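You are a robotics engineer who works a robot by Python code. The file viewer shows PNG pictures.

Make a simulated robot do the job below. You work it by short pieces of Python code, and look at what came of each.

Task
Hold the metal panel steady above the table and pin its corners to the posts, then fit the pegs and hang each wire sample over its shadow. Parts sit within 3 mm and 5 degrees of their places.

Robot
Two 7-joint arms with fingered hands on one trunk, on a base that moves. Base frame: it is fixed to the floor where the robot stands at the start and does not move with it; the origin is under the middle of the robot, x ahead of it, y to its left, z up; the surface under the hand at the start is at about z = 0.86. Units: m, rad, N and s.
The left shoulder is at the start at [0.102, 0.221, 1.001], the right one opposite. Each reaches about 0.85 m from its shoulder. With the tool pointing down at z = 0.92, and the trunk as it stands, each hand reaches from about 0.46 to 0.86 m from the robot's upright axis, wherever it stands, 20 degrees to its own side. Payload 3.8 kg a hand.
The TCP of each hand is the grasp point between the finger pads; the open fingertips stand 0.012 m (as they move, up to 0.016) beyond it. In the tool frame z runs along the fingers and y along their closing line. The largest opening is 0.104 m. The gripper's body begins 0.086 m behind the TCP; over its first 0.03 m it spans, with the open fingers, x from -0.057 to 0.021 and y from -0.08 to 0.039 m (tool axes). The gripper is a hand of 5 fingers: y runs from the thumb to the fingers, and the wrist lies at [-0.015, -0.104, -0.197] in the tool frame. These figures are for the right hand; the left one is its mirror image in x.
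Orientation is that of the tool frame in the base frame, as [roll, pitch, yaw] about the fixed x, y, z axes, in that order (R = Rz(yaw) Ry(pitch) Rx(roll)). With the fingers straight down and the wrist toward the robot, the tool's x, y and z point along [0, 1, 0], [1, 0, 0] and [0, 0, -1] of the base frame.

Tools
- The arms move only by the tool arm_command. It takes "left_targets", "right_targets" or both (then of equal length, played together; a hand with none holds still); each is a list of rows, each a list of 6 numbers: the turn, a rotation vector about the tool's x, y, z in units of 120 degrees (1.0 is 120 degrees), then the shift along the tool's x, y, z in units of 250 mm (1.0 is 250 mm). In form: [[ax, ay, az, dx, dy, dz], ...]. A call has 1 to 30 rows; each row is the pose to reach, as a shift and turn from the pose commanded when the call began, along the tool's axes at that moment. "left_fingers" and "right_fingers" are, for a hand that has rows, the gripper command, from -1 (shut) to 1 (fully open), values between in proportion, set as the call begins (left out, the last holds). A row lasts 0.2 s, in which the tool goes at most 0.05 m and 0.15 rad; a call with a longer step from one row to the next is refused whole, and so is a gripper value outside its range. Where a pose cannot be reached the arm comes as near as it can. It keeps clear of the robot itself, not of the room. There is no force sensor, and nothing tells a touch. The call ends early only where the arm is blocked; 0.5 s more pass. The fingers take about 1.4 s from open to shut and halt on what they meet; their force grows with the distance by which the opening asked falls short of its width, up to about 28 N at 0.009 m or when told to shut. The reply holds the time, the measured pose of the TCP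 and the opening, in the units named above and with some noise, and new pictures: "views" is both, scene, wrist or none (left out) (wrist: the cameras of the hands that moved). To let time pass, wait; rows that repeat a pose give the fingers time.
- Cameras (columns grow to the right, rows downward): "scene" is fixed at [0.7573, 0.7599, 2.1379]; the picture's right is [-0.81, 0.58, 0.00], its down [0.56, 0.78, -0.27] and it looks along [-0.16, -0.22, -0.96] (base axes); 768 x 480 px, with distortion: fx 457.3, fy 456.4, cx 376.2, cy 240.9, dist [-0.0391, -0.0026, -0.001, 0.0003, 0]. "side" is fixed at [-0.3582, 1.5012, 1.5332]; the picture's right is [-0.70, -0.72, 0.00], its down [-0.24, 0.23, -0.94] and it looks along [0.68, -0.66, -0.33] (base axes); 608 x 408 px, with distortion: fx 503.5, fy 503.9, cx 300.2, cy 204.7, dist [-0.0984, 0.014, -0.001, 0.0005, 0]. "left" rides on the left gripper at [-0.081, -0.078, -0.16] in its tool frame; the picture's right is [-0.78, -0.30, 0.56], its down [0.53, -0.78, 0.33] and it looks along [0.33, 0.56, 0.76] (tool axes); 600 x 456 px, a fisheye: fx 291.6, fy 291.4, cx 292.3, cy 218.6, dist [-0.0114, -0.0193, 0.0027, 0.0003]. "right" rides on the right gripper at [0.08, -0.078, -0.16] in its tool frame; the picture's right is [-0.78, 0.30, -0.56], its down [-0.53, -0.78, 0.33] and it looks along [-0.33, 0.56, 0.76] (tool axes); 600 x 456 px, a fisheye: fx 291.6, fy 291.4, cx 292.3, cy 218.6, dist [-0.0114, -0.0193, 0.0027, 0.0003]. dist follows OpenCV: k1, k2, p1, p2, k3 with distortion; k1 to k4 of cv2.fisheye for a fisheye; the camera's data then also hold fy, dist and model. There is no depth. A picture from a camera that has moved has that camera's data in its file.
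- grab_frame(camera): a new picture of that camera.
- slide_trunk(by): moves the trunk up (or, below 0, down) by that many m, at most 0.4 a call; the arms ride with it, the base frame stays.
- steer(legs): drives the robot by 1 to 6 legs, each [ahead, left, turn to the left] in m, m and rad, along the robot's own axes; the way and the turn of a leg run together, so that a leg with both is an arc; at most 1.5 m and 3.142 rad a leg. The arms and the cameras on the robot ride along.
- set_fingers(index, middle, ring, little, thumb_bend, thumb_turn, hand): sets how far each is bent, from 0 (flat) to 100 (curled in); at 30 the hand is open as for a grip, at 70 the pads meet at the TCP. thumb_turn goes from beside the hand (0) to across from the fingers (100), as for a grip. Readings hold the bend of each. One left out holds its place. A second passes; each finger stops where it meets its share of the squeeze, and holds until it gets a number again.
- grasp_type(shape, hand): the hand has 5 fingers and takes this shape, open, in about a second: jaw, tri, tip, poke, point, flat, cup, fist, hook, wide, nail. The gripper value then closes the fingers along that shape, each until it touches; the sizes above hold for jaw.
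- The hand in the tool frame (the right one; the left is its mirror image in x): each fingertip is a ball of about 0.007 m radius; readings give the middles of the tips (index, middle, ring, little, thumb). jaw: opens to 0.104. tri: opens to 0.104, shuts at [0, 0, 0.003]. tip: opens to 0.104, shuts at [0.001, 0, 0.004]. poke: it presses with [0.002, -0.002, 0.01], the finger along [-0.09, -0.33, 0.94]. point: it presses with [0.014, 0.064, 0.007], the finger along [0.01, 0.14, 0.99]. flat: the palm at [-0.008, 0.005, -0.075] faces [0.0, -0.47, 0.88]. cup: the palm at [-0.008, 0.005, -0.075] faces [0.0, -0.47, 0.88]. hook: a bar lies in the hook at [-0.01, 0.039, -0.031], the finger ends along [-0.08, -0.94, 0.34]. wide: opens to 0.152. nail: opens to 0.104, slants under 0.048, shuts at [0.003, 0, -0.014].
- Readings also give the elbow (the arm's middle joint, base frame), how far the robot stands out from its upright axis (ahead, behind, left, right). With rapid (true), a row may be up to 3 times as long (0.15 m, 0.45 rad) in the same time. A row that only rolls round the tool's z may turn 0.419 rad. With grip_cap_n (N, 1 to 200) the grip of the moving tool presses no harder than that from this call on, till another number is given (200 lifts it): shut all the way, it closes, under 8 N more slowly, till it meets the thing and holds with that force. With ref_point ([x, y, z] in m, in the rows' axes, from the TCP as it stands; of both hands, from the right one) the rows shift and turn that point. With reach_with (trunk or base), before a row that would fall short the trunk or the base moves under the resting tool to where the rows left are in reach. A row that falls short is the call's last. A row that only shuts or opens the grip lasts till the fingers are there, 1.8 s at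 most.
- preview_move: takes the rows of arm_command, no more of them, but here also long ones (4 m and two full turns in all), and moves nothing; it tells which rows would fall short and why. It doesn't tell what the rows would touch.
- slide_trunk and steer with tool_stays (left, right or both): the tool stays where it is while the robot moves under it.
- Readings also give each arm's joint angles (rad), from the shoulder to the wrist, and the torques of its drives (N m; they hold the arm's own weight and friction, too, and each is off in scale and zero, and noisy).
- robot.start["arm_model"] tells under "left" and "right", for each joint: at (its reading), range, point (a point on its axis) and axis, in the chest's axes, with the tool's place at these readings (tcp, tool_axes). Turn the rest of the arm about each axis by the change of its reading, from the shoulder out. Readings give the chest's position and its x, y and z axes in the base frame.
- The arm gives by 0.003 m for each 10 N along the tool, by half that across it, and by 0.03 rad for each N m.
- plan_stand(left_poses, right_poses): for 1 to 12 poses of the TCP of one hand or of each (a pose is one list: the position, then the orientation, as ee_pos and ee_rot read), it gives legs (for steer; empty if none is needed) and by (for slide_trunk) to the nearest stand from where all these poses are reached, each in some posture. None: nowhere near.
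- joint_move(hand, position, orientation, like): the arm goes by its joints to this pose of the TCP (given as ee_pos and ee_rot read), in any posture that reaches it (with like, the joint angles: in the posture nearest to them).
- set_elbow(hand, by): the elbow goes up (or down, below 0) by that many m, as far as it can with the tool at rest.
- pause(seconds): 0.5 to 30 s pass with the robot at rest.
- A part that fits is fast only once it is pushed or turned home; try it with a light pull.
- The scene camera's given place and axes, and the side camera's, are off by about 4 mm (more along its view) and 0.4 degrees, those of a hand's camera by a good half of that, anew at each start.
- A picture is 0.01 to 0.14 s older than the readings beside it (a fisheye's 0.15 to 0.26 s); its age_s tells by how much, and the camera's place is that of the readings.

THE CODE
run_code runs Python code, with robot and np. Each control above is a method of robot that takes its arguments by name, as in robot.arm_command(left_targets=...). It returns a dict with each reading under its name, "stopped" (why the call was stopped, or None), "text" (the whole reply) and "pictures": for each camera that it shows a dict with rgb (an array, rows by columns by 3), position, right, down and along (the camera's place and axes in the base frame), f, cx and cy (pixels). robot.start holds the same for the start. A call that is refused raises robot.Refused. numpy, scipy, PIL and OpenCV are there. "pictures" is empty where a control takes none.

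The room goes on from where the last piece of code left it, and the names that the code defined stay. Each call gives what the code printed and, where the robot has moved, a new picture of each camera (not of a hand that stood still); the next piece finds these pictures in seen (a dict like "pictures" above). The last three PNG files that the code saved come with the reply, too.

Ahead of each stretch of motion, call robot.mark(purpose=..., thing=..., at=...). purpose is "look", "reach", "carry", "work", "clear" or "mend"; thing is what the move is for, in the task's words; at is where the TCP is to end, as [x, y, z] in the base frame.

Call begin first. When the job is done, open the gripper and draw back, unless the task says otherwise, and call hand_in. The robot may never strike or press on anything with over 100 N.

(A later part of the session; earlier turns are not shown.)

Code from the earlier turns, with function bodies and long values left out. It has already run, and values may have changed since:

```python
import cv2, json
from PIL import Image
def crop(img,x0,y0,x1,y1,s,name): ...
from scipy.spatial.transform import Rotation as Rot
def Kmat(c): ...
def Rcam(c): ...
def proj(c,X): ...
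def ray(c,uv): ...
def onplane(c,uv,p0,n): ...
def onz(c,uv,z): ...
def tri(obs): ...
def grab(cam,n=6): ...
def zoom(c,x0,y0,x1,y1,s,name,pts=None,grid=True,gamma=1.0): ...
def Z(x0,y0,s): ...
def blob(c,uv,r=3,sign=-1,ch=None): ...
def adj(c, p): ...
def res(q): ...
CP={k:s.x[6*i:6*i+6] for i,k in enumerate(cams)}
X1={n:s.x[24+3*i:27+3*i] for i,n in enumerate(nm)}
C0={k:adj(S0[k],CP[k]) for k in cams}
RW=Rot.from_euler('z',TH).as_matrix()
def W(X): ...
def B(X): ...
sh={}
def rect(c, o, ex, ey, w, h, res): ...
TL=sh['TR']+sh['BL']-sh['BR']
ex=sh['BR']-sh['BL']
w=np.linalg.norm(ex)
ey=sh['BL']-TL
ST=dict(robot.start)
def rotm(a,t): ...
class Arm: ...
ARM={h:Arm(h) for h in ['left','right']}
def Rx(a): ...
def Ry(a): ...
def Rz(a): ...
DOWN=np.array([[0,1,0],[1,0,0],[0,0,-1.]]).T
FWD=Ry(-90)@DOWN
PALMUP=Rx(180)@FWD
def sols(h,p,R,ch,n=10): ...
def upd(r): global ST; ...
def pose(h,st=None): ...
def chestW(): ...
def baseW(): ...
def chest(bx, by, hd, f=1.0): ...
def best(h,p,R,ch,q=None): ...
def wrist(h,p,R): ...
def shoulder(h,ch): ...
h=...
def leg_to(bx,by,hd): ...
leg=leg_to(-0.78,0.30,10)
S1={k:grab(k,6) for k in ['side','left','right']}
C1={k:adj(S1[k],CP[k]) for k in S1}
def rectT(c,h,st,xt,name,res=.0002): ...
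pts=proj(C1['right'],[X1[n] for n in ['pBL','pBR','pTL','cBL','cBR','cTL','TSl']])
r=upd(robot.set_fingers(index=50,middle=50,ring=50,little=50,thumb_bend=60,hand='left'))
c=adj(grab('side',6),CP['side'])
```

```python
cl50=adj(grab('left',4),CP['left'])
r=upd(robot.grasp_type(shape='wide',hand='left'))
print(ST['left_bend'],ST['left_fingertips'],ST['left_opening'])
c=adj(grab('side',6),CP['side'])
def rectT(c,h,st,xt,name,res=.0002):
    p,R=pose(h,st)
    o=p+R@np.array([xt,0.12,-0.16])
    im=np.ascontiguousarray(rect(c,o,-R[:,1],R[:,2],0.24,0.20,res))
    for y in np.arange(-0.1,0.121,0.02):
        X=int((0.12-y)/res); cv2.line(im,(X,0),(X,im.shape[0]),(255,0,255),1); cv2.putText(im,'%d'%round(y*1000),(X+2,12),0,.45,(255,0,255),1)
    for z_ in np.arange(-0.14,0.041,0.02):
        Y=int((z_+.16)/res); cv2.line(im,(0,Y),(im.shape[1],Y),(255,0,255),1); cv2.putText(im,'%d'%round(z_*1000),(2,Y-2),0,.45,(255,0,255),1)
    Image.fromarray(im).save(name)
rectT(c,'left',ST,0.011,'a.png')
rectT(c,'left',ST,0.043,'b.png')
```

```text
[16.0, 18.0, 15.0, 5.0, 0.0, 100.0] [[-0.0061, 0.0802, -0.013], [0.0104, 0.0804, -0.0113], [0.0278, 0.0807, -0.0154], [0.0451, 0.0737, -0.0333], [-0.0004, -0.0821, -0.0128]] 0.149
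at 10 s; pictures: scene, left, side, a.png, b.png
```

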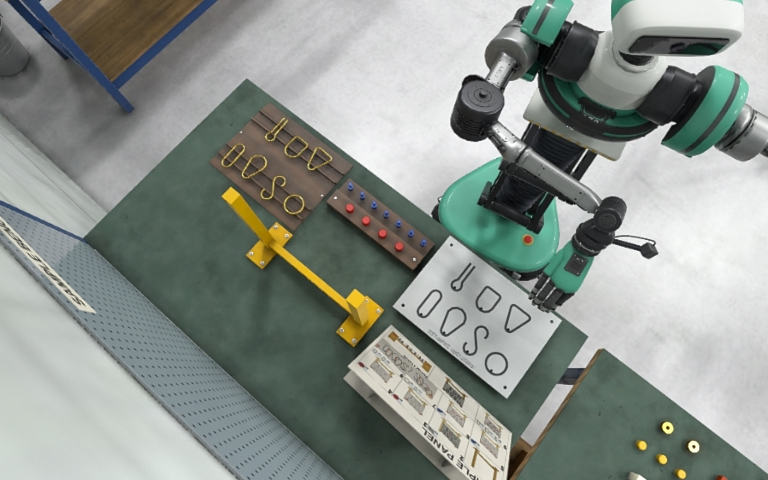

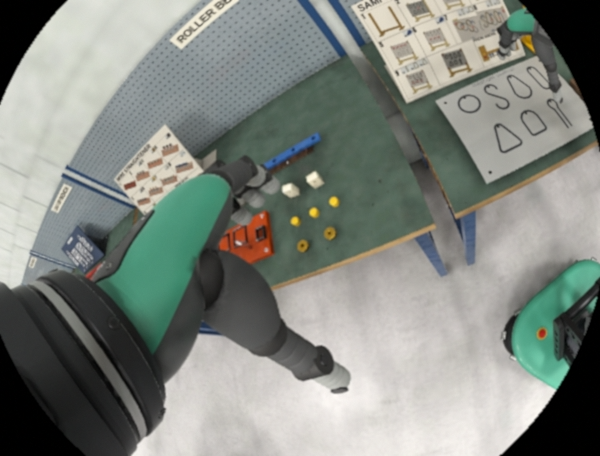

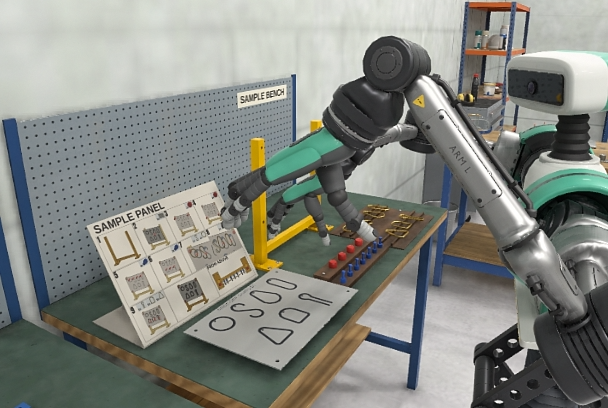

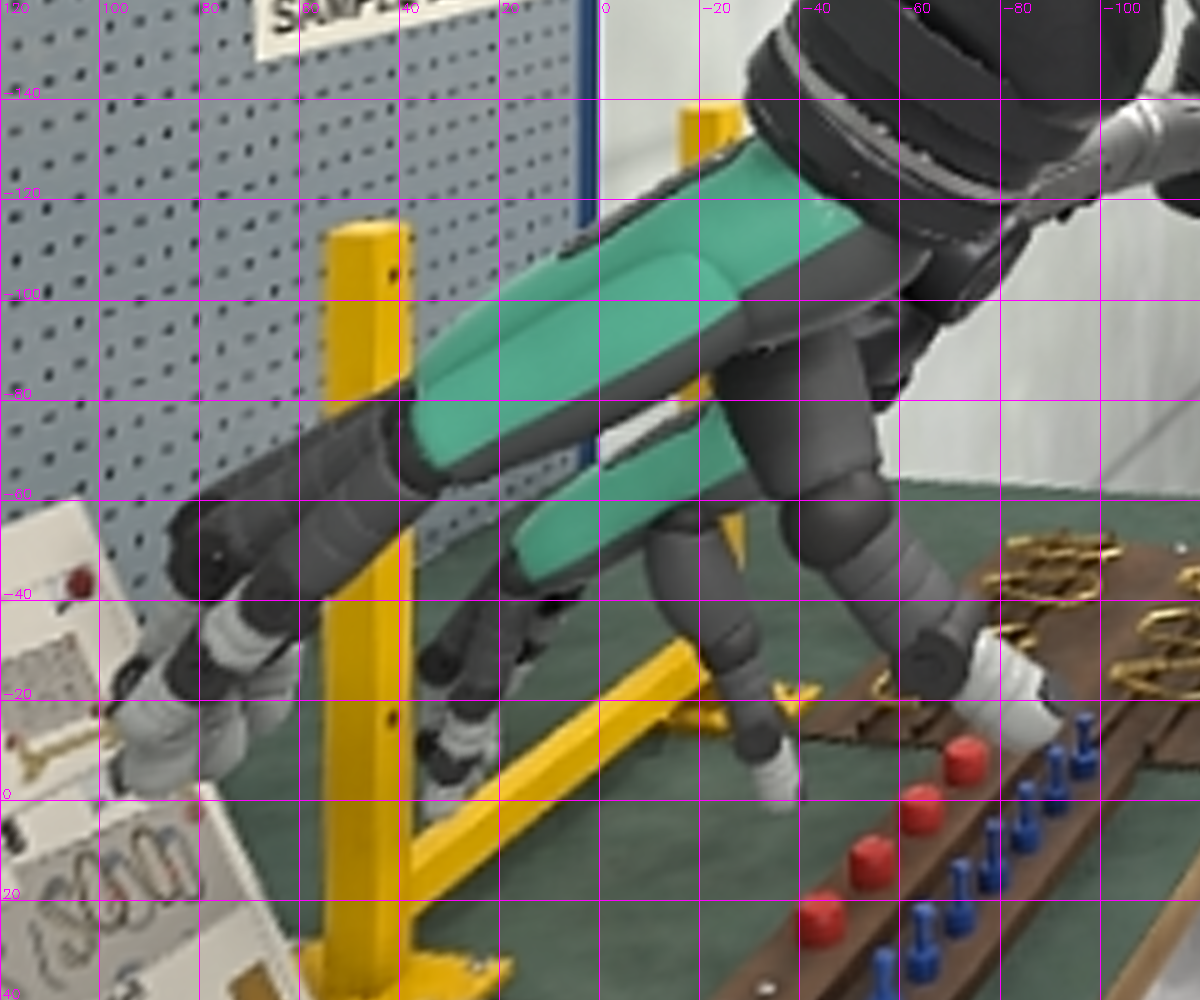

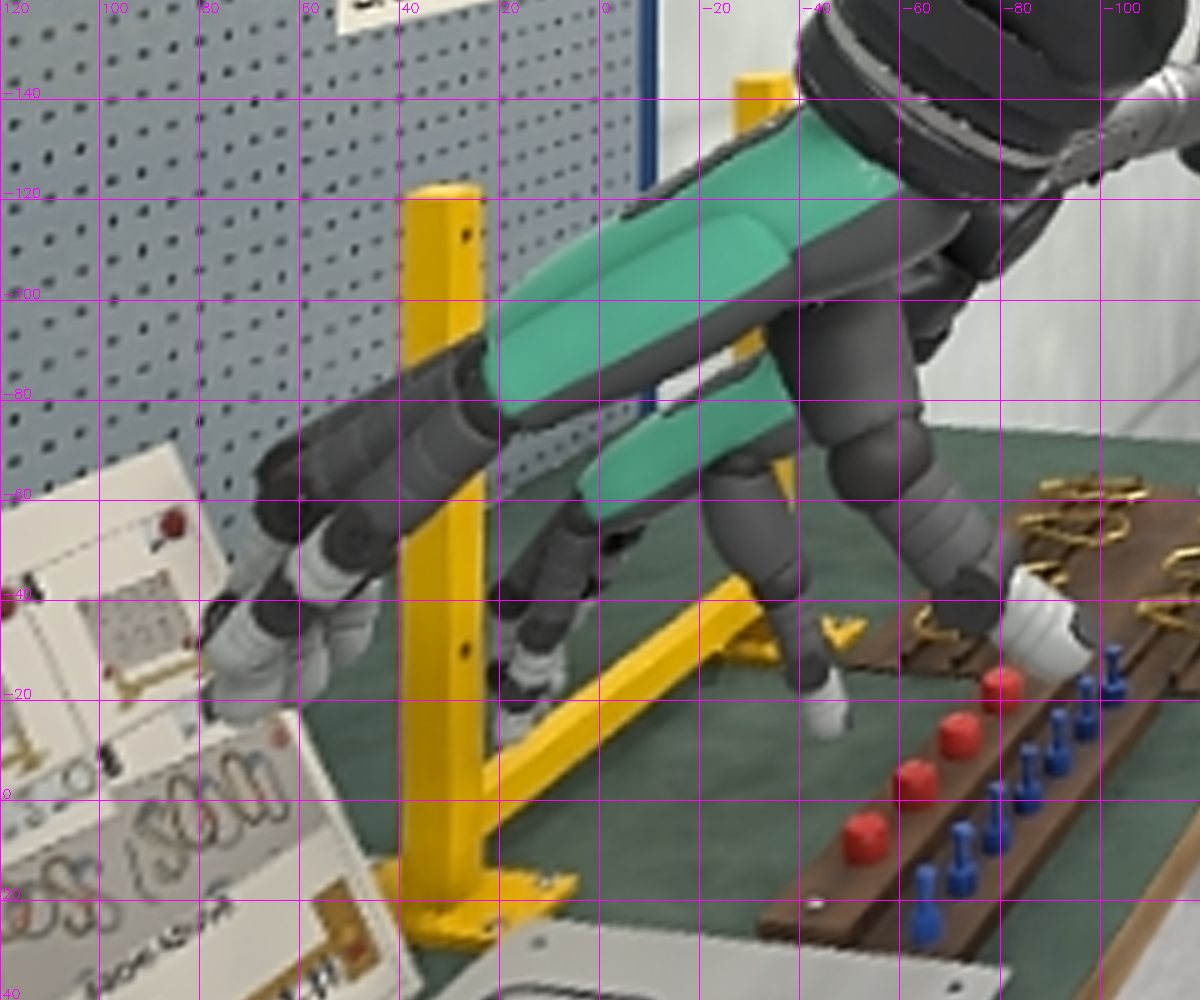

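```python
from scipy.spatial.transform import Slerp
from scipy.ndimage import uniform_filter1d
CMD={h:pose(h) for h in ['left','right']}
def rv(R): return Rot.from_matrix(R).as_rotvec()
def path(wps,v=0.044,w=0.135,rnd=1.5,ease=True,n=None):
    # wps: list of (p,R[,speed]); returns poses one per row
    ps=[np.array(a[0],float) for a in wps];Rs=[a[1] for a in wps]
    P=[ps[0]];Q=[Rot.from_matrix(Rs[0]).as_quat()]
    dt=0.05
    for i in range(1,len(wps)):
        vi=wps[i][2] if len(wps[i])>2 else v
        d=rv(Rs[i-1].T@Rs[i]); T=max(np.linalg.norm(ps[i]-ps[i-1])/vi,np.linalg.norm(d)/w,dt)
        m=int(np.ceil(T/dt))
        for s in np.arange(1,m+1)/m:
            P.append(ps[i-1]+(ps[i]-ps[i-1])*s)
            q=Rot.from_matrix(Rs[i-1]@Rot.from_rotvec(d*s).as_matrix()).as_quat()
            Q.append(q if q@Q[-1]>0 else -q)
    A=np.c_[np.array(P),np.array(Q)]
    k=int(rnd/dt)
    if k>1:
        A=np.r_[np.repeat(A[:1],k,0),A,np.repeat(A[-1:],k,0)]
        A=uniform_filter1d(A,k,axis=0,mode='nearest')[k//2:len(A)-k//2+1]
        A[-1]=np.r_[P[-1],Q[-1]]
    N=n or max(1,int(np.ceil((len(A)-1)*dt)))
    ts=np.arange(1,N+1)/N*(len(A)-1)
    Bm=np.stack([np.interp(ts,np.arange(len(A)),A[:,j]) for j in range(7)],1)
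    return [(b[:3],Rot.from_quat(b[3:]).as_matrix()) for b in Bm]
def rows(c,pl):
    p0,R0=c
    return [np.r_[rv(R0.T@R)/np.radians(120),R0.T@(p-p0)/.25].tolist() for p,R in pl]
def preview(h,pl,c=None):
    st=max(1,int(np.ceil(len(pl)/30)))
    r=robot.preview_move(**{h+'_targets':rows(c or CMD[h],pl[::-1][::st][::-1])}); print(r['text']); return r
def simq(h,pl,q=None,ch=None,k=0.02,verbose=True):
    pc,Rc=ch or chestW(); A=ARM[h]; q=np.array(ST[h+'_joint angles'] if q is None else q); out=[]
    for p,R in pl:
        q,e,er=A.ik(Rc.T@(p-pc),Rc.T@R,q,it=14,k=k)
        out.append(np.r_[q,e,er,Rc@A.fk(q)[2][3]+pc,A.margin(q)])
    out=np.array(out)
    if verbose:
        for o in out[::-1][::max(1,len(out)//6)][::-1]: print(np.round(o[:7],2),'err %.3f %.2f'%(o[7],o[8]),'elbow',np.round(o[9:12],2),'m %.2f'%o[12])
    return out
def run(left=None,right=None,lf=None,rf=None,cap=None,quiet=False):
    pls={h:p for h,p in (('left',left),('right',right)) if p is not None}
    N=max(len(p) for p in pls.values())
    for h in pls: pls[h]=list(pls[h])+[pls[h][-1]]*(N-len(pls[h]))
    nc=int(np.ceil(N/30)); per=int(np.ceil(N/nc))
    for i in range(0,N,per):
        kw={}
        for h in pls: kw[h+'_targets']=rows(CMD[h],pls[h][i:i+per])
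        if i==0:
            if lf is not None: kw['left_fingers']=float(lf)
            if rf is not None: kw['right_fingers']=float(rf)
            if cap is not None: kw['grip_cap_n']=cap
        r=upd(robot.arm_command(**kw))
        for h in pls: CMD[h]=pls[h][i:i+per][-1]
        extra=[l for l in r['text'].split('\n') if not any(l.startswith(k) for k in ('clock','left_','right_','trunk t','robot x','stands out','chest '))]
        if extra: print(extra)
        if r['stopped']:
            for h in pls: CMD[h]=pose(h)
            break
    if not quiet:
        for h in pls: show(h)
    return r
def show(h):
    p,R=pose(h); pc,Rc=CMD[h]
    print(h,'p',np.round(p,4),'dp',np.round((p-pc)*1e3,1),'dr',np.round(np.degrees(rv(R@Rc.T)),2),'open',ST[h+'_opening'],'q',np.round(ST[h+'_joint angles'],2),'el',np.round(W(ST[h+'_elbow']),2))
def jmove(h,p,R,like=None):
    kw=dict(hand=h,position=B(p).tolist(),orientation=Rot.from_matrix(RW@R).as_euler('xyz').tolist())
    if like is not None: kw['like']=[float(a) for a in like]
    r=upd(robot.joint_move(**kw)); CMD[h]=(np.array(p,float),R); show(h); return r
def mark(pu,th,p): robot.mark(purpose=pu,thing=th,at=np.round(B(p),4).tolist())
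# left approach
Rpk=Ry(30)@PALMUP
pre=np.array([-0.385,0.405,0.90])
p0,R0=CMD['left']
print(np.degrees(np.linalg.norm(rv(R0.T@Rpk))))
Rmid=Ry(35)@Rx(-90)@FWD
plL=path([(p0,R0),([-0.42,0.60,1.06],Rmid),(pre,Rpk)])
print(len(plL)); o=simq('left',plL); preview('left',plL)
Rw=Ry(12)@DOWN; pw=[-0.33,0.28,1.33]
for m,q,el in sols('right',pw,Rw,chestW(),20): print(round(m,2),np.round(q,2),np.round(el,2))
```

```text
171.14680139465395
26
[ 0.35  1.35  0.6   1.94  1.42 -1.81  0.38] err 0.000 0.00 elbow [-0.81  0.81  1.2 ] m 0.19
[ 0.09  0.97  0.7   2.42  1.01 -1.74  0.98] err 0.000 0.00 elbow [-0.82  0.77  1.1 ] m 0.10
[-0.17  0.79  0.31  2.5   0.29 -1.65  1.68] err 0.093 0.23 elbow [-0.85  0.73  1.04] m 0.01
[-0.    0.48 -0.44  2.5  -0.55 -1.78  2.17] err 0.026 0.07 elbow [-0.81  0.64  0.98] m 0.01
[-0.04  0.04 -0.51  2.39 -0.69 -1.82  2.43] err 0.000 0.00 elbow [-0.8   0.52  0.95] m 0.13
[-0.14 -0.29 -0.46  2.23 -0.66 -1.71  2.77] err 0.000 0.00 elbow [-0.81  0.42  0.97] m 0.11
[-0.22 -0.39 -0.4   2.11 -0.52 -1.56  2.99] err 0.014 0.11 elbow [-0.82  0.39  0.98] m 0.01
left hand would fall short: row 8, 9, 10, 11, 12, 13, 14, 15, 16, 17, 18, 19, 20, 21, 22, 23, 24, 25, 26 (row 8: joint 4 at its end (1 is at the shoulder); short by 0.03 m and 0.14 rad; another posture of the arm reaches the last pose; with reach_with the robot looks for a place from which the rows are in reach)
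left fingertips at the last pose, as now bent (base frame): [[0.216, 0.741, 0.838], [0.222, 0.725, 0.837], [0.223, 0.708, 0.838], [0.216, 0.688, 0.853], [0.295, 0.757, 0.978]]
0.2 [ 2.29  0.59 -1.53  1.57 -1.41  1.81 -1.98] [-0.5  -0.01  1.41]
0.07 [ 2.12  0.57 -1.31  1.57  1.59 -1.93  1.17] [-0.47 -0.01  1.38]
at 10 s; pictures: scene, side
```

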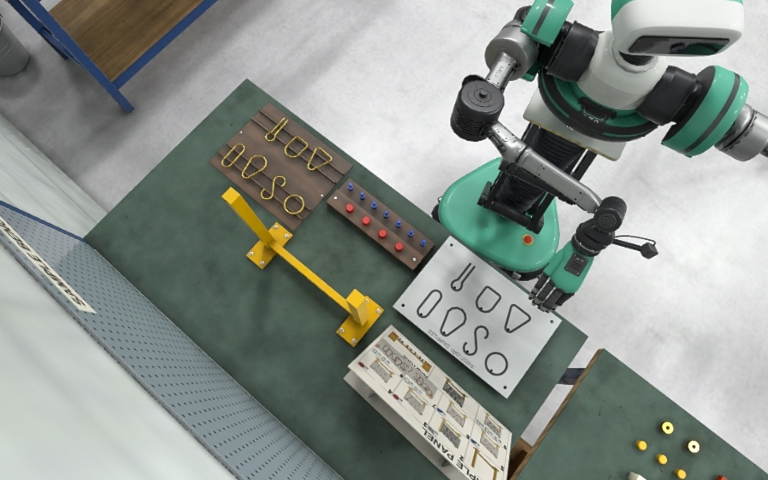

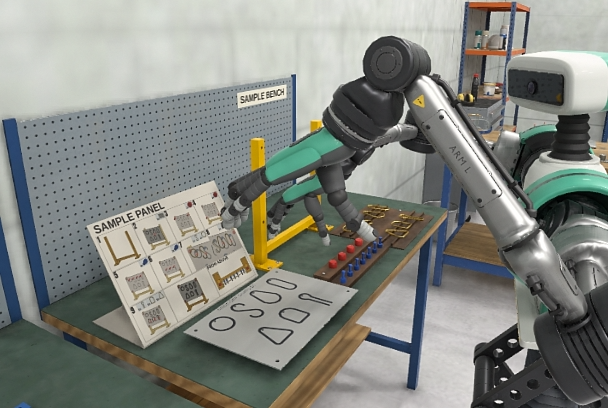

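```python
def fkW(h,q,ch=None):
    pc,Rc=ch or chestW(); p,R,ps,ax=ARM[h].fk(q); return Rc@p+pc,Rc@R,ps@Rc.T+pc
def ikW(h,p,R,q,ch=None,k=0.0,it=60):
    pc,Rc=ch or chestW(); return ARM[h].ik(Rc.T@(np.array(p)-pc),Rc.T@R,q,it=it,k=k)
def jwps(h,qs,c0,c1,m=8):
    # joint-space way as cartesian waypoints, ends tied to c0, c1
    out=[]
    for a,b in zip(qs[:-1],qs[1:]):
        for s in np.arange(1,m+1)/m: out.append(fkW(h,np.array(a)*(1-s)+np.array(b)*s)[:2])
    return [c0]+out[:-1]+[c1]
q0=np.array(ST['left_joint angles'])
for seed in ([0.6,0.7,-1.0,2.0,0.3,-1.4,-2.0],[0.3,1.0,-0.6,2.1,0.5,-1.4,-2.3]):
    q1,e,er=ikW('left',pre,Rpk,seed); print(np.round(q1,2),e,er,np.round(fkW('left',q1)[2][3],2))
q1,e,er=ikW('left',pre,Rpk,[0.6,0.7,-1.0,2.0,0.3,-1.4,-2.0])
wp=jwps('left',[q0,q1],CMD['left'],(pre,Rpk))
for p,R in wp: print(np.round(p,3),np.round(R[:,2],2),np.round(R[:,1],2))
plL=path(wp); print(len(plL)); o=simq('left',plL); preview('left',plL)
pw=np.array([-0.30,0.24,1.28]); Rw=Ry(5)@DOWN
plR=path([CMD['right'],(pw,Rw)],n=16); o=simq('right',plR); preview('right',plR)
```

```text
[ 0.62  0.52 -1.12  2.11  0.41 -1.63 -2.1 ] 5.274785850045359e-09 1.530172478687981e-08 [-0.67  0.67  1.03]
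[ 0.46  0.44 -0.98  2.11  0.29 -1.68 -2.24] 5.49771689132021e-09 1.691441969573066e-08 [-0.69  0.64  1.  ]
[-0.503  0.825  1.302] [ 0. -0. -1.] [0.98 0.18 0.  ]
[-0.482  0.836  1.214] [-0.14  0.16 -0.98] [ 0.99 -0.04 -0.15]
[-0.46   0.828  1.132] [-0.2   0.35 -0.92] [ 0.91 -0.3  -0.31]
[-0.438  0.8    1.06 ] [-0.15  0.52 -0.84] [ 0.71 -0.53 -0.46]
[-0.415  0.753  0.999] [ 0.01  0.65 -0.76] [ 0.42 -0.7  -0.59]
[-0.392  0.688  0.952] [ 0.25  0.67 -0.7 ] [ 0.07 -0.73 -0.68]
[-0.376  0.606  0.92 ] [ 0.52  0.57 -0.63] [-0.26 -0.6  -0.75]
[-0.371  0.509  0.903] [ 0.75  0.33 -0.57] [-0.47 -0.34 -0.82]
[-0.385  0.405  0.9  ] [ 0.87  0.   -0.5 ] [-0.5  -0.   -0.87]
27
[ 0.25  1.45  0.45  1.82  1.48 -1.72 -0.07] err 0.000 0.00 elbow [-0.82  0.81  1.23] m 0.29
[ 0.05  1.69  0.15  1.88  1.58 -1.33 -0.43] err 0.000 0.00 elbow [-0.82  0.81  1.28] m 0.63
[-0.47  2.01  0.3   1.94  1.64 -0.98 -0.69] err 0.000 0.00 elbow [-0.76  0.79  1.35] m 0.55
[-0.78  2.26  0.44  1.99  1.53 -0.81 -0.86] err 0.000 0.00 elbow [-0.68  0.76  1.36] m 0.30
[-0.97  2.5   0.55  2.04  1.34 -0.75 -0.96] err 0.000 0.00 elbow [-0.61  0.72  1.35] m 0.06
[-1.14  2.56  0.77  2.09  1.08 -0.9  -1.14] err 0.038 0.08 elbow [-0.58  0.71  1.32] m 0.01
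[-1.14  2.56  0.86  2.16  0.91 -0.99 -1.28] err 0.114 0.25 elbow [-0.58  0.7   1.32] m 0.01
left hand would fall short: row 25, 26, 27 (row 25: the arm would meet the robot's body; short by 0.003 m and 0.454 rad; another posture of the arm reaches the last pose; with reach_with the robot looks for a place from which the rows are in reach)
left fingertips at the last pose, as now bent (base frame): [[0.216, 0.741, 0.838], [0.222, 0.725, 0.837], [0.223, 0.708, 0.838], [0.216, 0.688, 0.853], [0.295, 0.757, 0.978]]
[ 1.85  0.19 -1.56  1.54 -1.97  1.5  -1.76] err 0.000 0.00 elbow [-0.44  0.11  1.31] m 0.51
[ 1.91  0.29 -1.56  1.63 -1.91  1.52 -1.76] err 0.000 0.00 elbow [-0.44  0.08  1.33] m 0.48
[ 1.96  0.39 -1.55  1.7  -1.85  1.55 -1.78] err 0.000 0.00 elbow [-0.44  0.05  1.34] m 0.45
[ 2.01  0.49 -1.54  1.75 -1.78  1.59 -1.81] err 0.000 0.00 elbow [-0.45  0.02  1.35] m 0.42
[ 2.06  0.59 -1.52  1.78 -1.73  1.62 -1.85] err 0.000 0.00 elbow [-0.46 -0.01  1.35] m 0.38
[ 2.1   0.68 -1.51  1.8  -1.67  1.66 -1.9 ] err 0.000 0.00 elbow [-0.48 -0.03  1.36] m 0.34
[ 2.14  0.75 -1.49  1.8  -1.63  1.7  -1.96] err 0.000 0.00 elbow [-0.49 -0.05  1.36] m 0.30
[ 2.16  0.78 -1.49  1.79 -1.62  1.72 -1.98] err 0.000 0.00 elbow [-0.49 -0.06  1.36] m 0.29
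every row is in reach
right fingertips at the last pose, as now bent (base frame): [[0.447, 0.634, 1.272], [0.453, 0.618, 1.271], [0.458, 0.602, 1.275], [0.462, 0.587, 1.294], [0.337, 0.596, 1.283]]
at 10 s; pictures: scene, side
```

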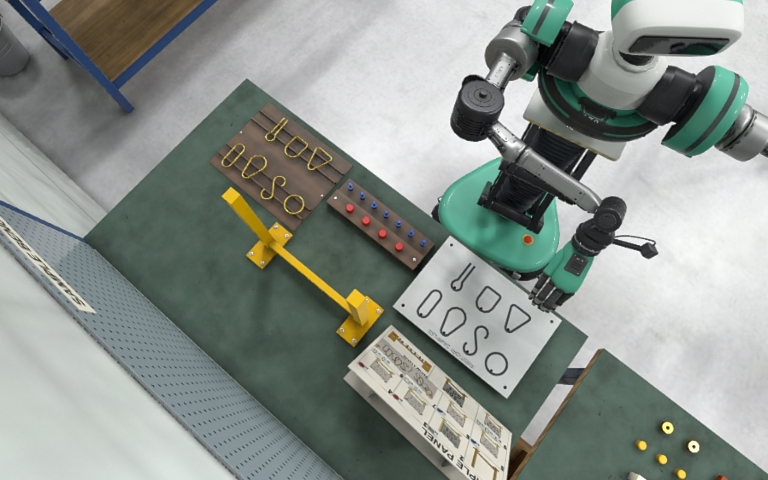

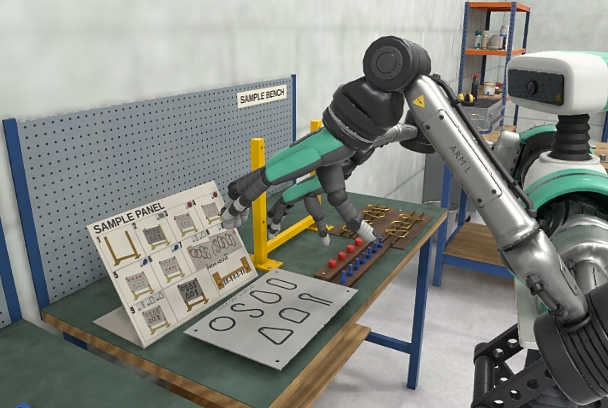

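```python
mark('reach','metal panel',pw)
r=run(left=[CMD['left']],right=plR,lf=-0.76,rf=-0.1)
print(ST['left_bend'],ST['left_fingertips'],ST['left_opening'])
c=adj(grab('side',6),CP['side'])
rectT(c,'left',ST,0.011,'a.png')
rectT(c,'left',ST,0.035,'b.png')
```

```text
["left joints allow a turn about the tool's z of: [1.571, -2.269]", "right joints allow a turn about the tool's z of: [1.571, -0.873]"]
left p [-0.5035  0.8251  1.3021] dp [-0.1  0.  -0.1] dr [0. 0. 0.] open 0.018 q [ 0.36  1.52  0.54  1.78  1.57 -1.78  0.18] el [-0.83  0.81  1.25]
right p [-0.301   0.2388  1.2815] dp [-1.  -1.2  1.5] dr [ 0.   -0.1   0.17] open 0.0468 q [ 2.02  0.77 -1.32  1.8  -1.7   1.81 -1.99] el [-0.48 -0.06  1.34]
[63.0, 63.0, 63.0, 63.0, 63.0, 100.0] [[-0.0062, 0.016, 0.0046], [0.0112, 0.0157, 0.0041], [0.0271, 0.0167, -0.0003], [0.0427, 0.0194, -0.0119], [-0.0002, -0.0171, 0.0034]] 0.018
at 14 s; pictures: scene, right, left, side, a.png, b.png
```

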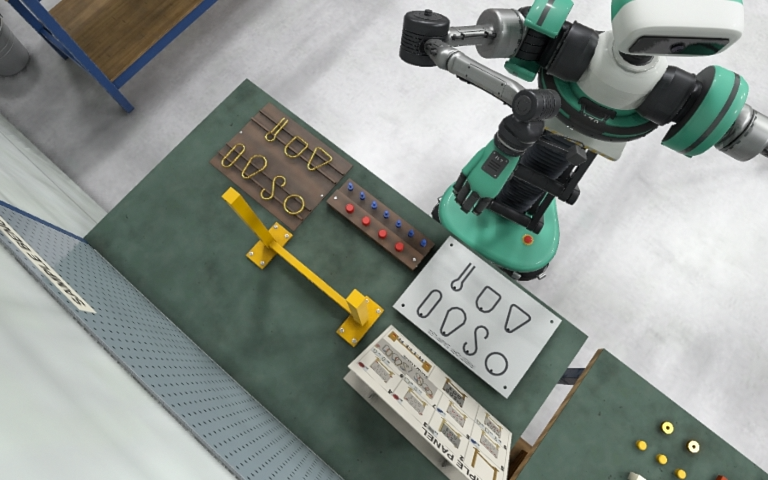

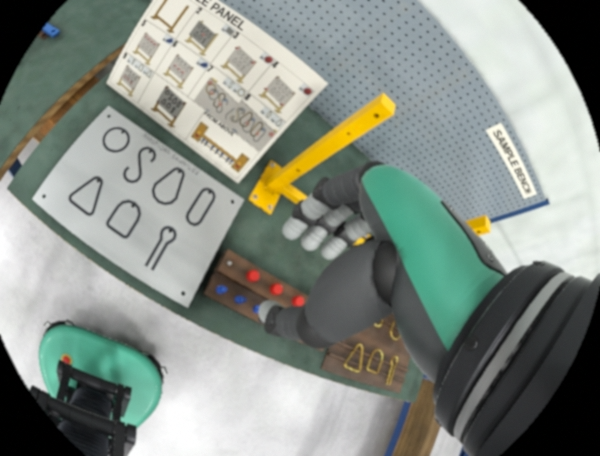

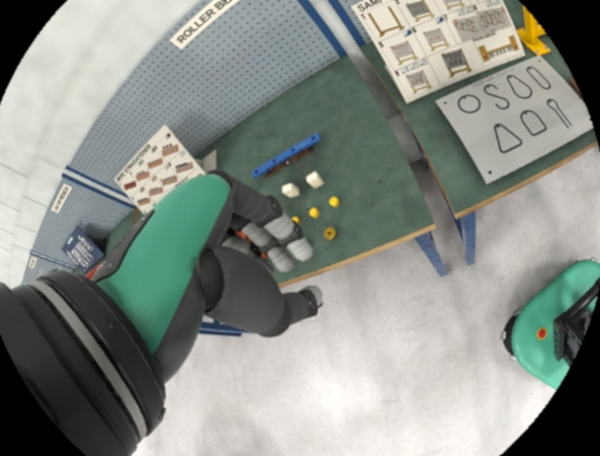

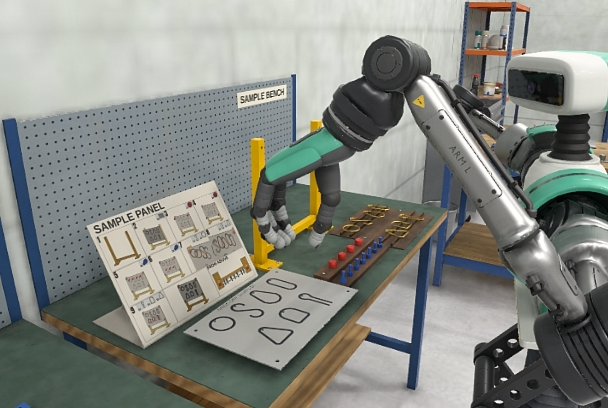

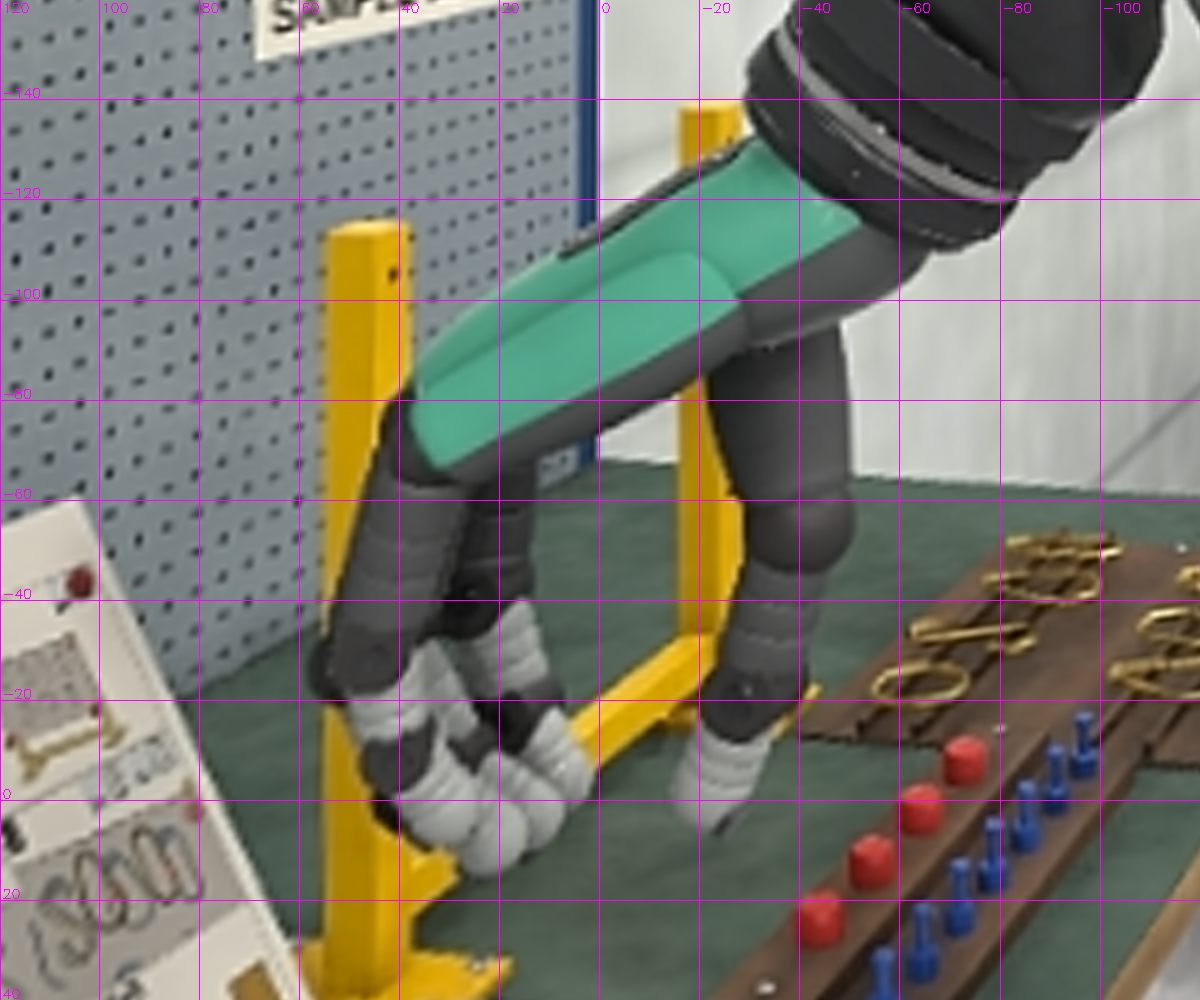

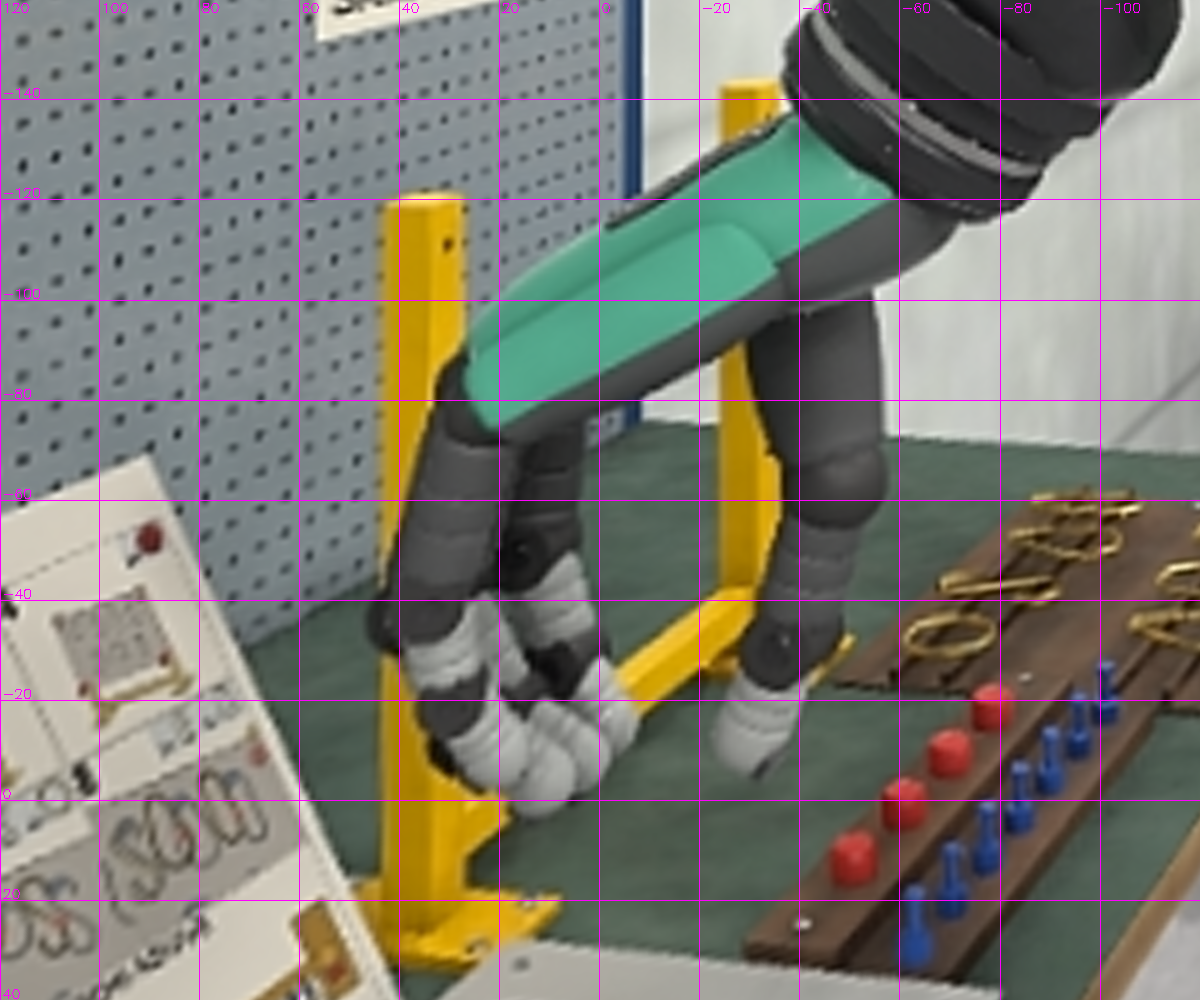

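```python
S2={k:grab(k,8) for k in ['right']}; ST2=dict(ST)
C2={k:adj(S2[k],CP[k]) for k in S2}
# height of the bench mat by matching its texture between cameras
def patchz(c,zz,x0,y0,w,h): 
    im=rect(c,[x0,y0,zz],[0,-1,0],[-1,0,0],w,h,.001).astype(float).mean(2)
    return cv2.GaussianBlur(im,(0,0),2)-cv2.GaussianBlur(im,(0,0),12)
for nmz,(ca,cb,box) in {'sc-L':(C0['scene'],C0['left'],(-0.06,0.12,.24,.10)),'sc-R':(C0['scene'],C0['right'],(-0.06,0.10,.22,.10)),'L-R':(C0['left'],C0['right'],(-0.06,0.10,.22,.10)),'sc-R1':(C0['scene'],C1['right'],(-0.08,0.675,.06,.24)),'L1-R1':(C1['left'],C1['right'],(-0.08,0.675,.06,.24)),'far':(C0['scene'],C0['right'],(0.3,-0.25,.3,.3))}.items():
    zs=np.arange(0.845,0.875,0.001); cc=[]
    for zz in zs:
        a=patchz(ca,zz,*box);b=patchz(cb,zz,*box); cc.append(np.corrcoef(a.ravel(),b.ravel())[0,1])
    print(nmz,round(zs[np.argmax(cc)],3),round(max(cc),2))
zoom(C1['right'],60,200,120,250,12,'a.png',proj(C1['right'],B([[-0.342,0.684,zz] for zz in (0.85,0.86,0.87)])))
zoom(C2['right'],20,0,400,320,3.5,'b.png',proj(C2['right'],[X1[n] for n in ['pBL','pBR','pTL','pTR','TSl','L1','L2']]+list(B([[0,.17,1.2217],[0,.17,1.0027]]))))
```

```text
sc-L 0.861 0.93
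sc-R 0.861 0.93
L-R 0.863 0.98
sc-R1 0.863 0.77
L1-R1 0.86 0.96
far 0.864 0.56
at 14 s; pictures: a.png, b.png
```

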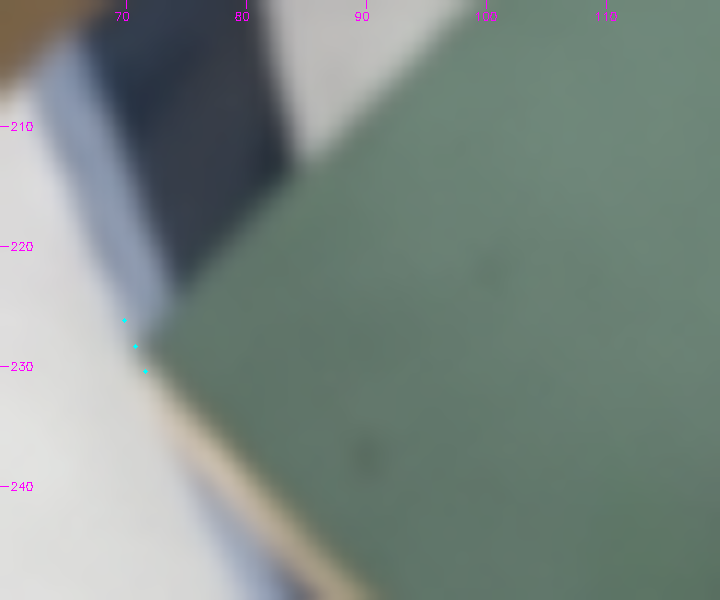

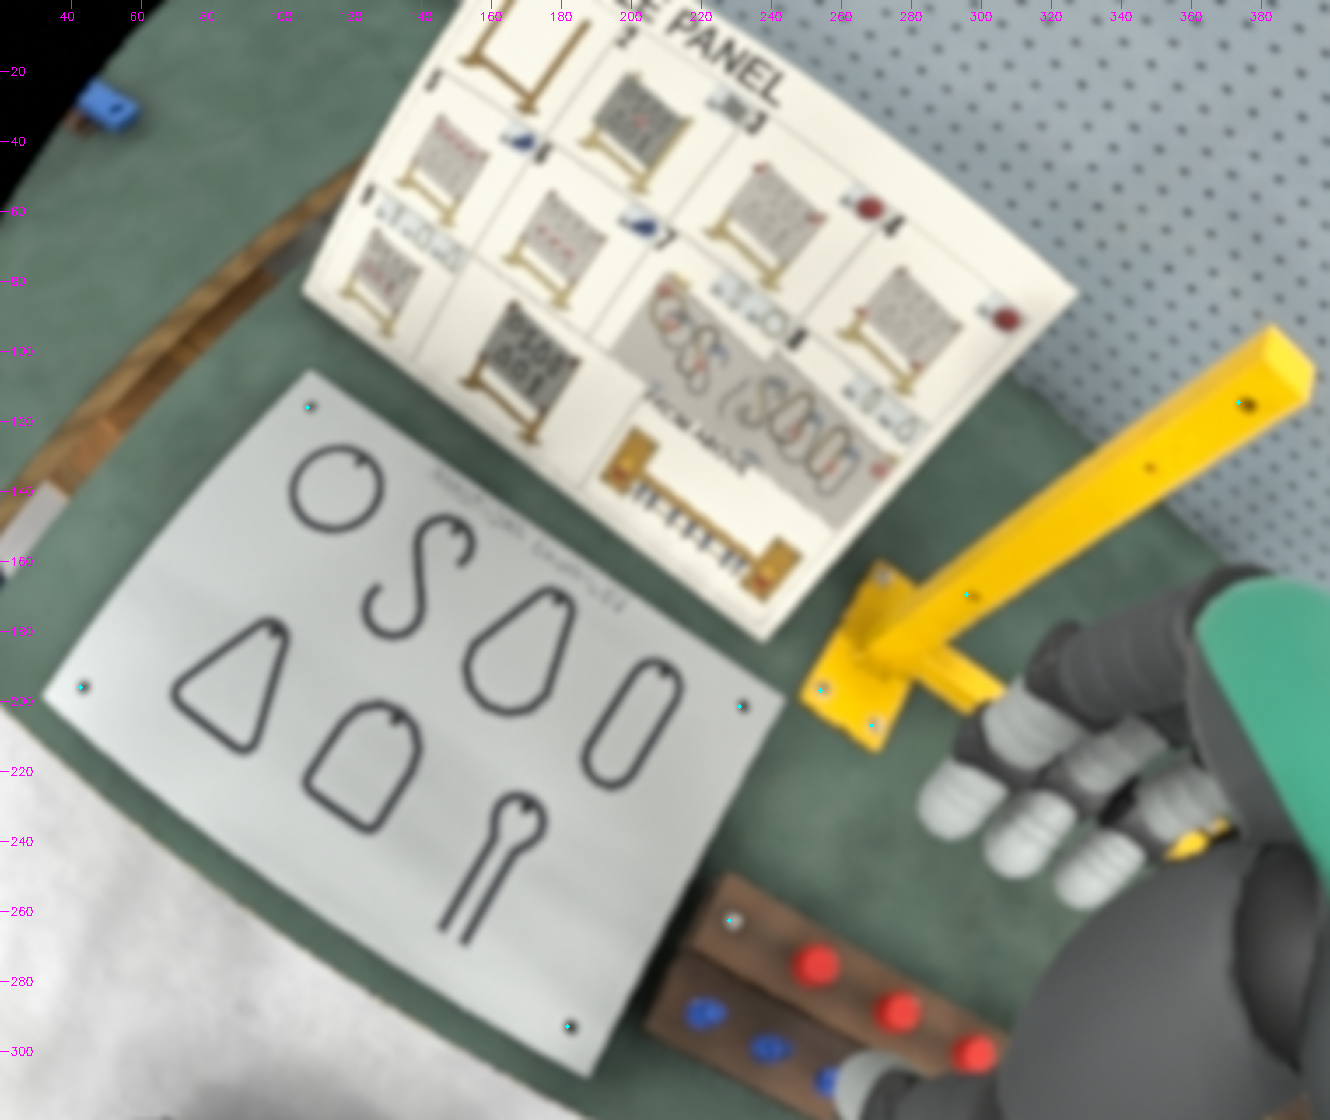

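```python
pre=np.array([-0.375,0.409,0.8925]); Rpk=Ry(30)@PALMUP
q1,e,er=ikW('left',pre,Rpk,[0.8,0.6,-1.3,2.05,0.5,-1.5,-1.95]); print(np.round(q1,2),np.round(fkW('left',q1)[2][3],2))
q0=np.array(ST['left_joint angles'])
for s in np.linspace(0,1,11):
    p,R,ps=fkW('left',q0*(1-s)+q1*s); print(np.round(p,3),'knuckle',np.round(p+R@[0.02,0.05,-0.03],3),'cam',np.round(p+R@[-0.08,-0.078,-0.16],2))
mark('reach','metal panel',pre)
r=jmove('left',pre,Rpk,q1)
```

```text
[ 0.82  0.58 -1.3   2.07  0.52 -1.52 -1.98] [-0.64  0.69  1.06]
[-0.505  0.824  1.302] knuckle [-0.459  0.852  1.332] cam [-0.57  0.73  1.46]
[-0.484  0.834  1.234] knuckle [-0.431  0.85   1.261] cam [-0.55  0.73  1.39]
[-0.464  0.83   1.169] knuckle [-0.406  0.832  1.191] cam [-0.53  0.73  1.32]
[-0.443  0.814  1.109] knuckle [-0.385  0.799  1.125] cam [-0.52  0.71  1.26]
[-0.421  0.785  1.055] knuckle [-0.369  0.753  1.065] cam [-0.52  0.7   1.2 ]
[-0.4    0.745  1.009] knuckle [-0.36   0.697  1.012] cam [-0.51  0.67  1.15]
[-0.381  0.693  0.971] knuckle [-0.359  0.636  0.967] cam [-0.51  0.65  1.11]
[-0.365  0.632  0.941] knuckle [-0.365  0.571  0.93 ] cam [-0.5   0.62  1.08]
[-0.357  0.562  0.919] knuckle [-0.379  0.507  0.902] cam [-0.49  0.58  1.06]
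[-0.359  0.487  0.903] knuckle [-0.399  0.446  0.88 ] cam [-0.48  0.54  1.05]
[-0.375  0.409  0.892] knuckle [-0.426  0.389  0.864] cam [-0.47  0.49  1.04]
left p [-0.3738  0.4097  0.8923] dp [ 1.2  0.7 -0.2] dr [ 0.11 -0.08  0.03] open 0.018 q [ 0.82  0.58 -1.31  2.07  0.52 -1.53 -1.98] el [-0.64  0.69  1.06]
at 17 s; pictures: scene, left, side
```

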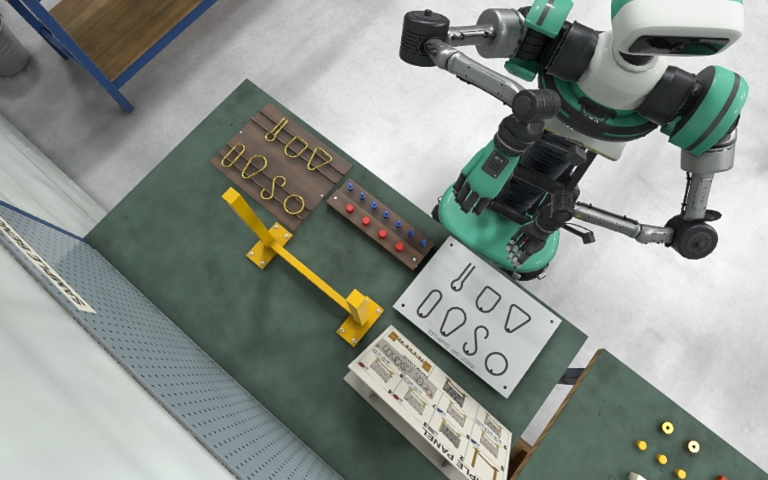

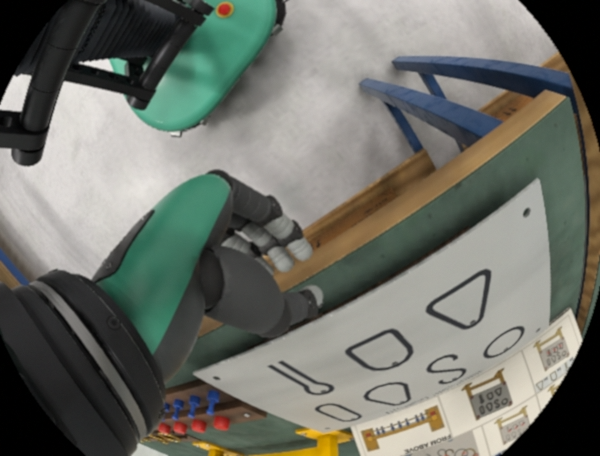

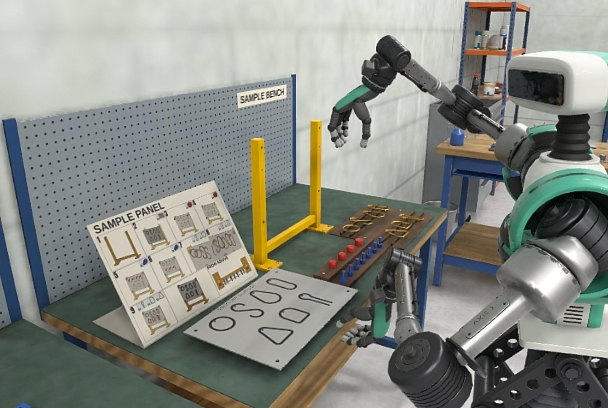

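```python
S3={k:grab(k,8) for k in ['left']}; ST3=dict(ST)
C3={k:adj(S3[k],CP[k]) for k in S3}
c=C3['left']; print(W(c['position']))
pts=proj(c,[X1[n] for n in ['pBL','pBR','cBL','cBR','pTL']]+list(B([[-0.343,y,0.862] for y in (0.3,0.4,0.5,0.6,0.684)])))
zoom(c,180,140,580,400,3.4,'a.png',pts,gamma=.6)
im=rect(c,[-0.24,0.62,0.862],[0,-1,0],[-1,0,0],.42,.13,.0003)
im=np.clip(255*(im/140.)**.7,0,255).astype(np.uint8); Image.fromarray(im).save('b.png')
im=rect(c,[0.0,0.66,0.863],[0,-1,0],[0,0,0],.01,.01,.001)
TLs=sh['TR']+sh['BL']-sh['BR']; ex=sh['BR']-sh['BL']; w=np.linalg.norm(ex); ey=sh['BL']-TLs; h=np.linalg.norm(ey)
Image.fromarray(rect(c,TLs+ey*.6+ex*.55,ex/w,ey/h,w*.5,h*.42,.0002)).save('c.png')
```

```text
[-0.47516899  0.48851239  1.04311864]
at 17 s; pictures: a.png, b.png, c.png
```

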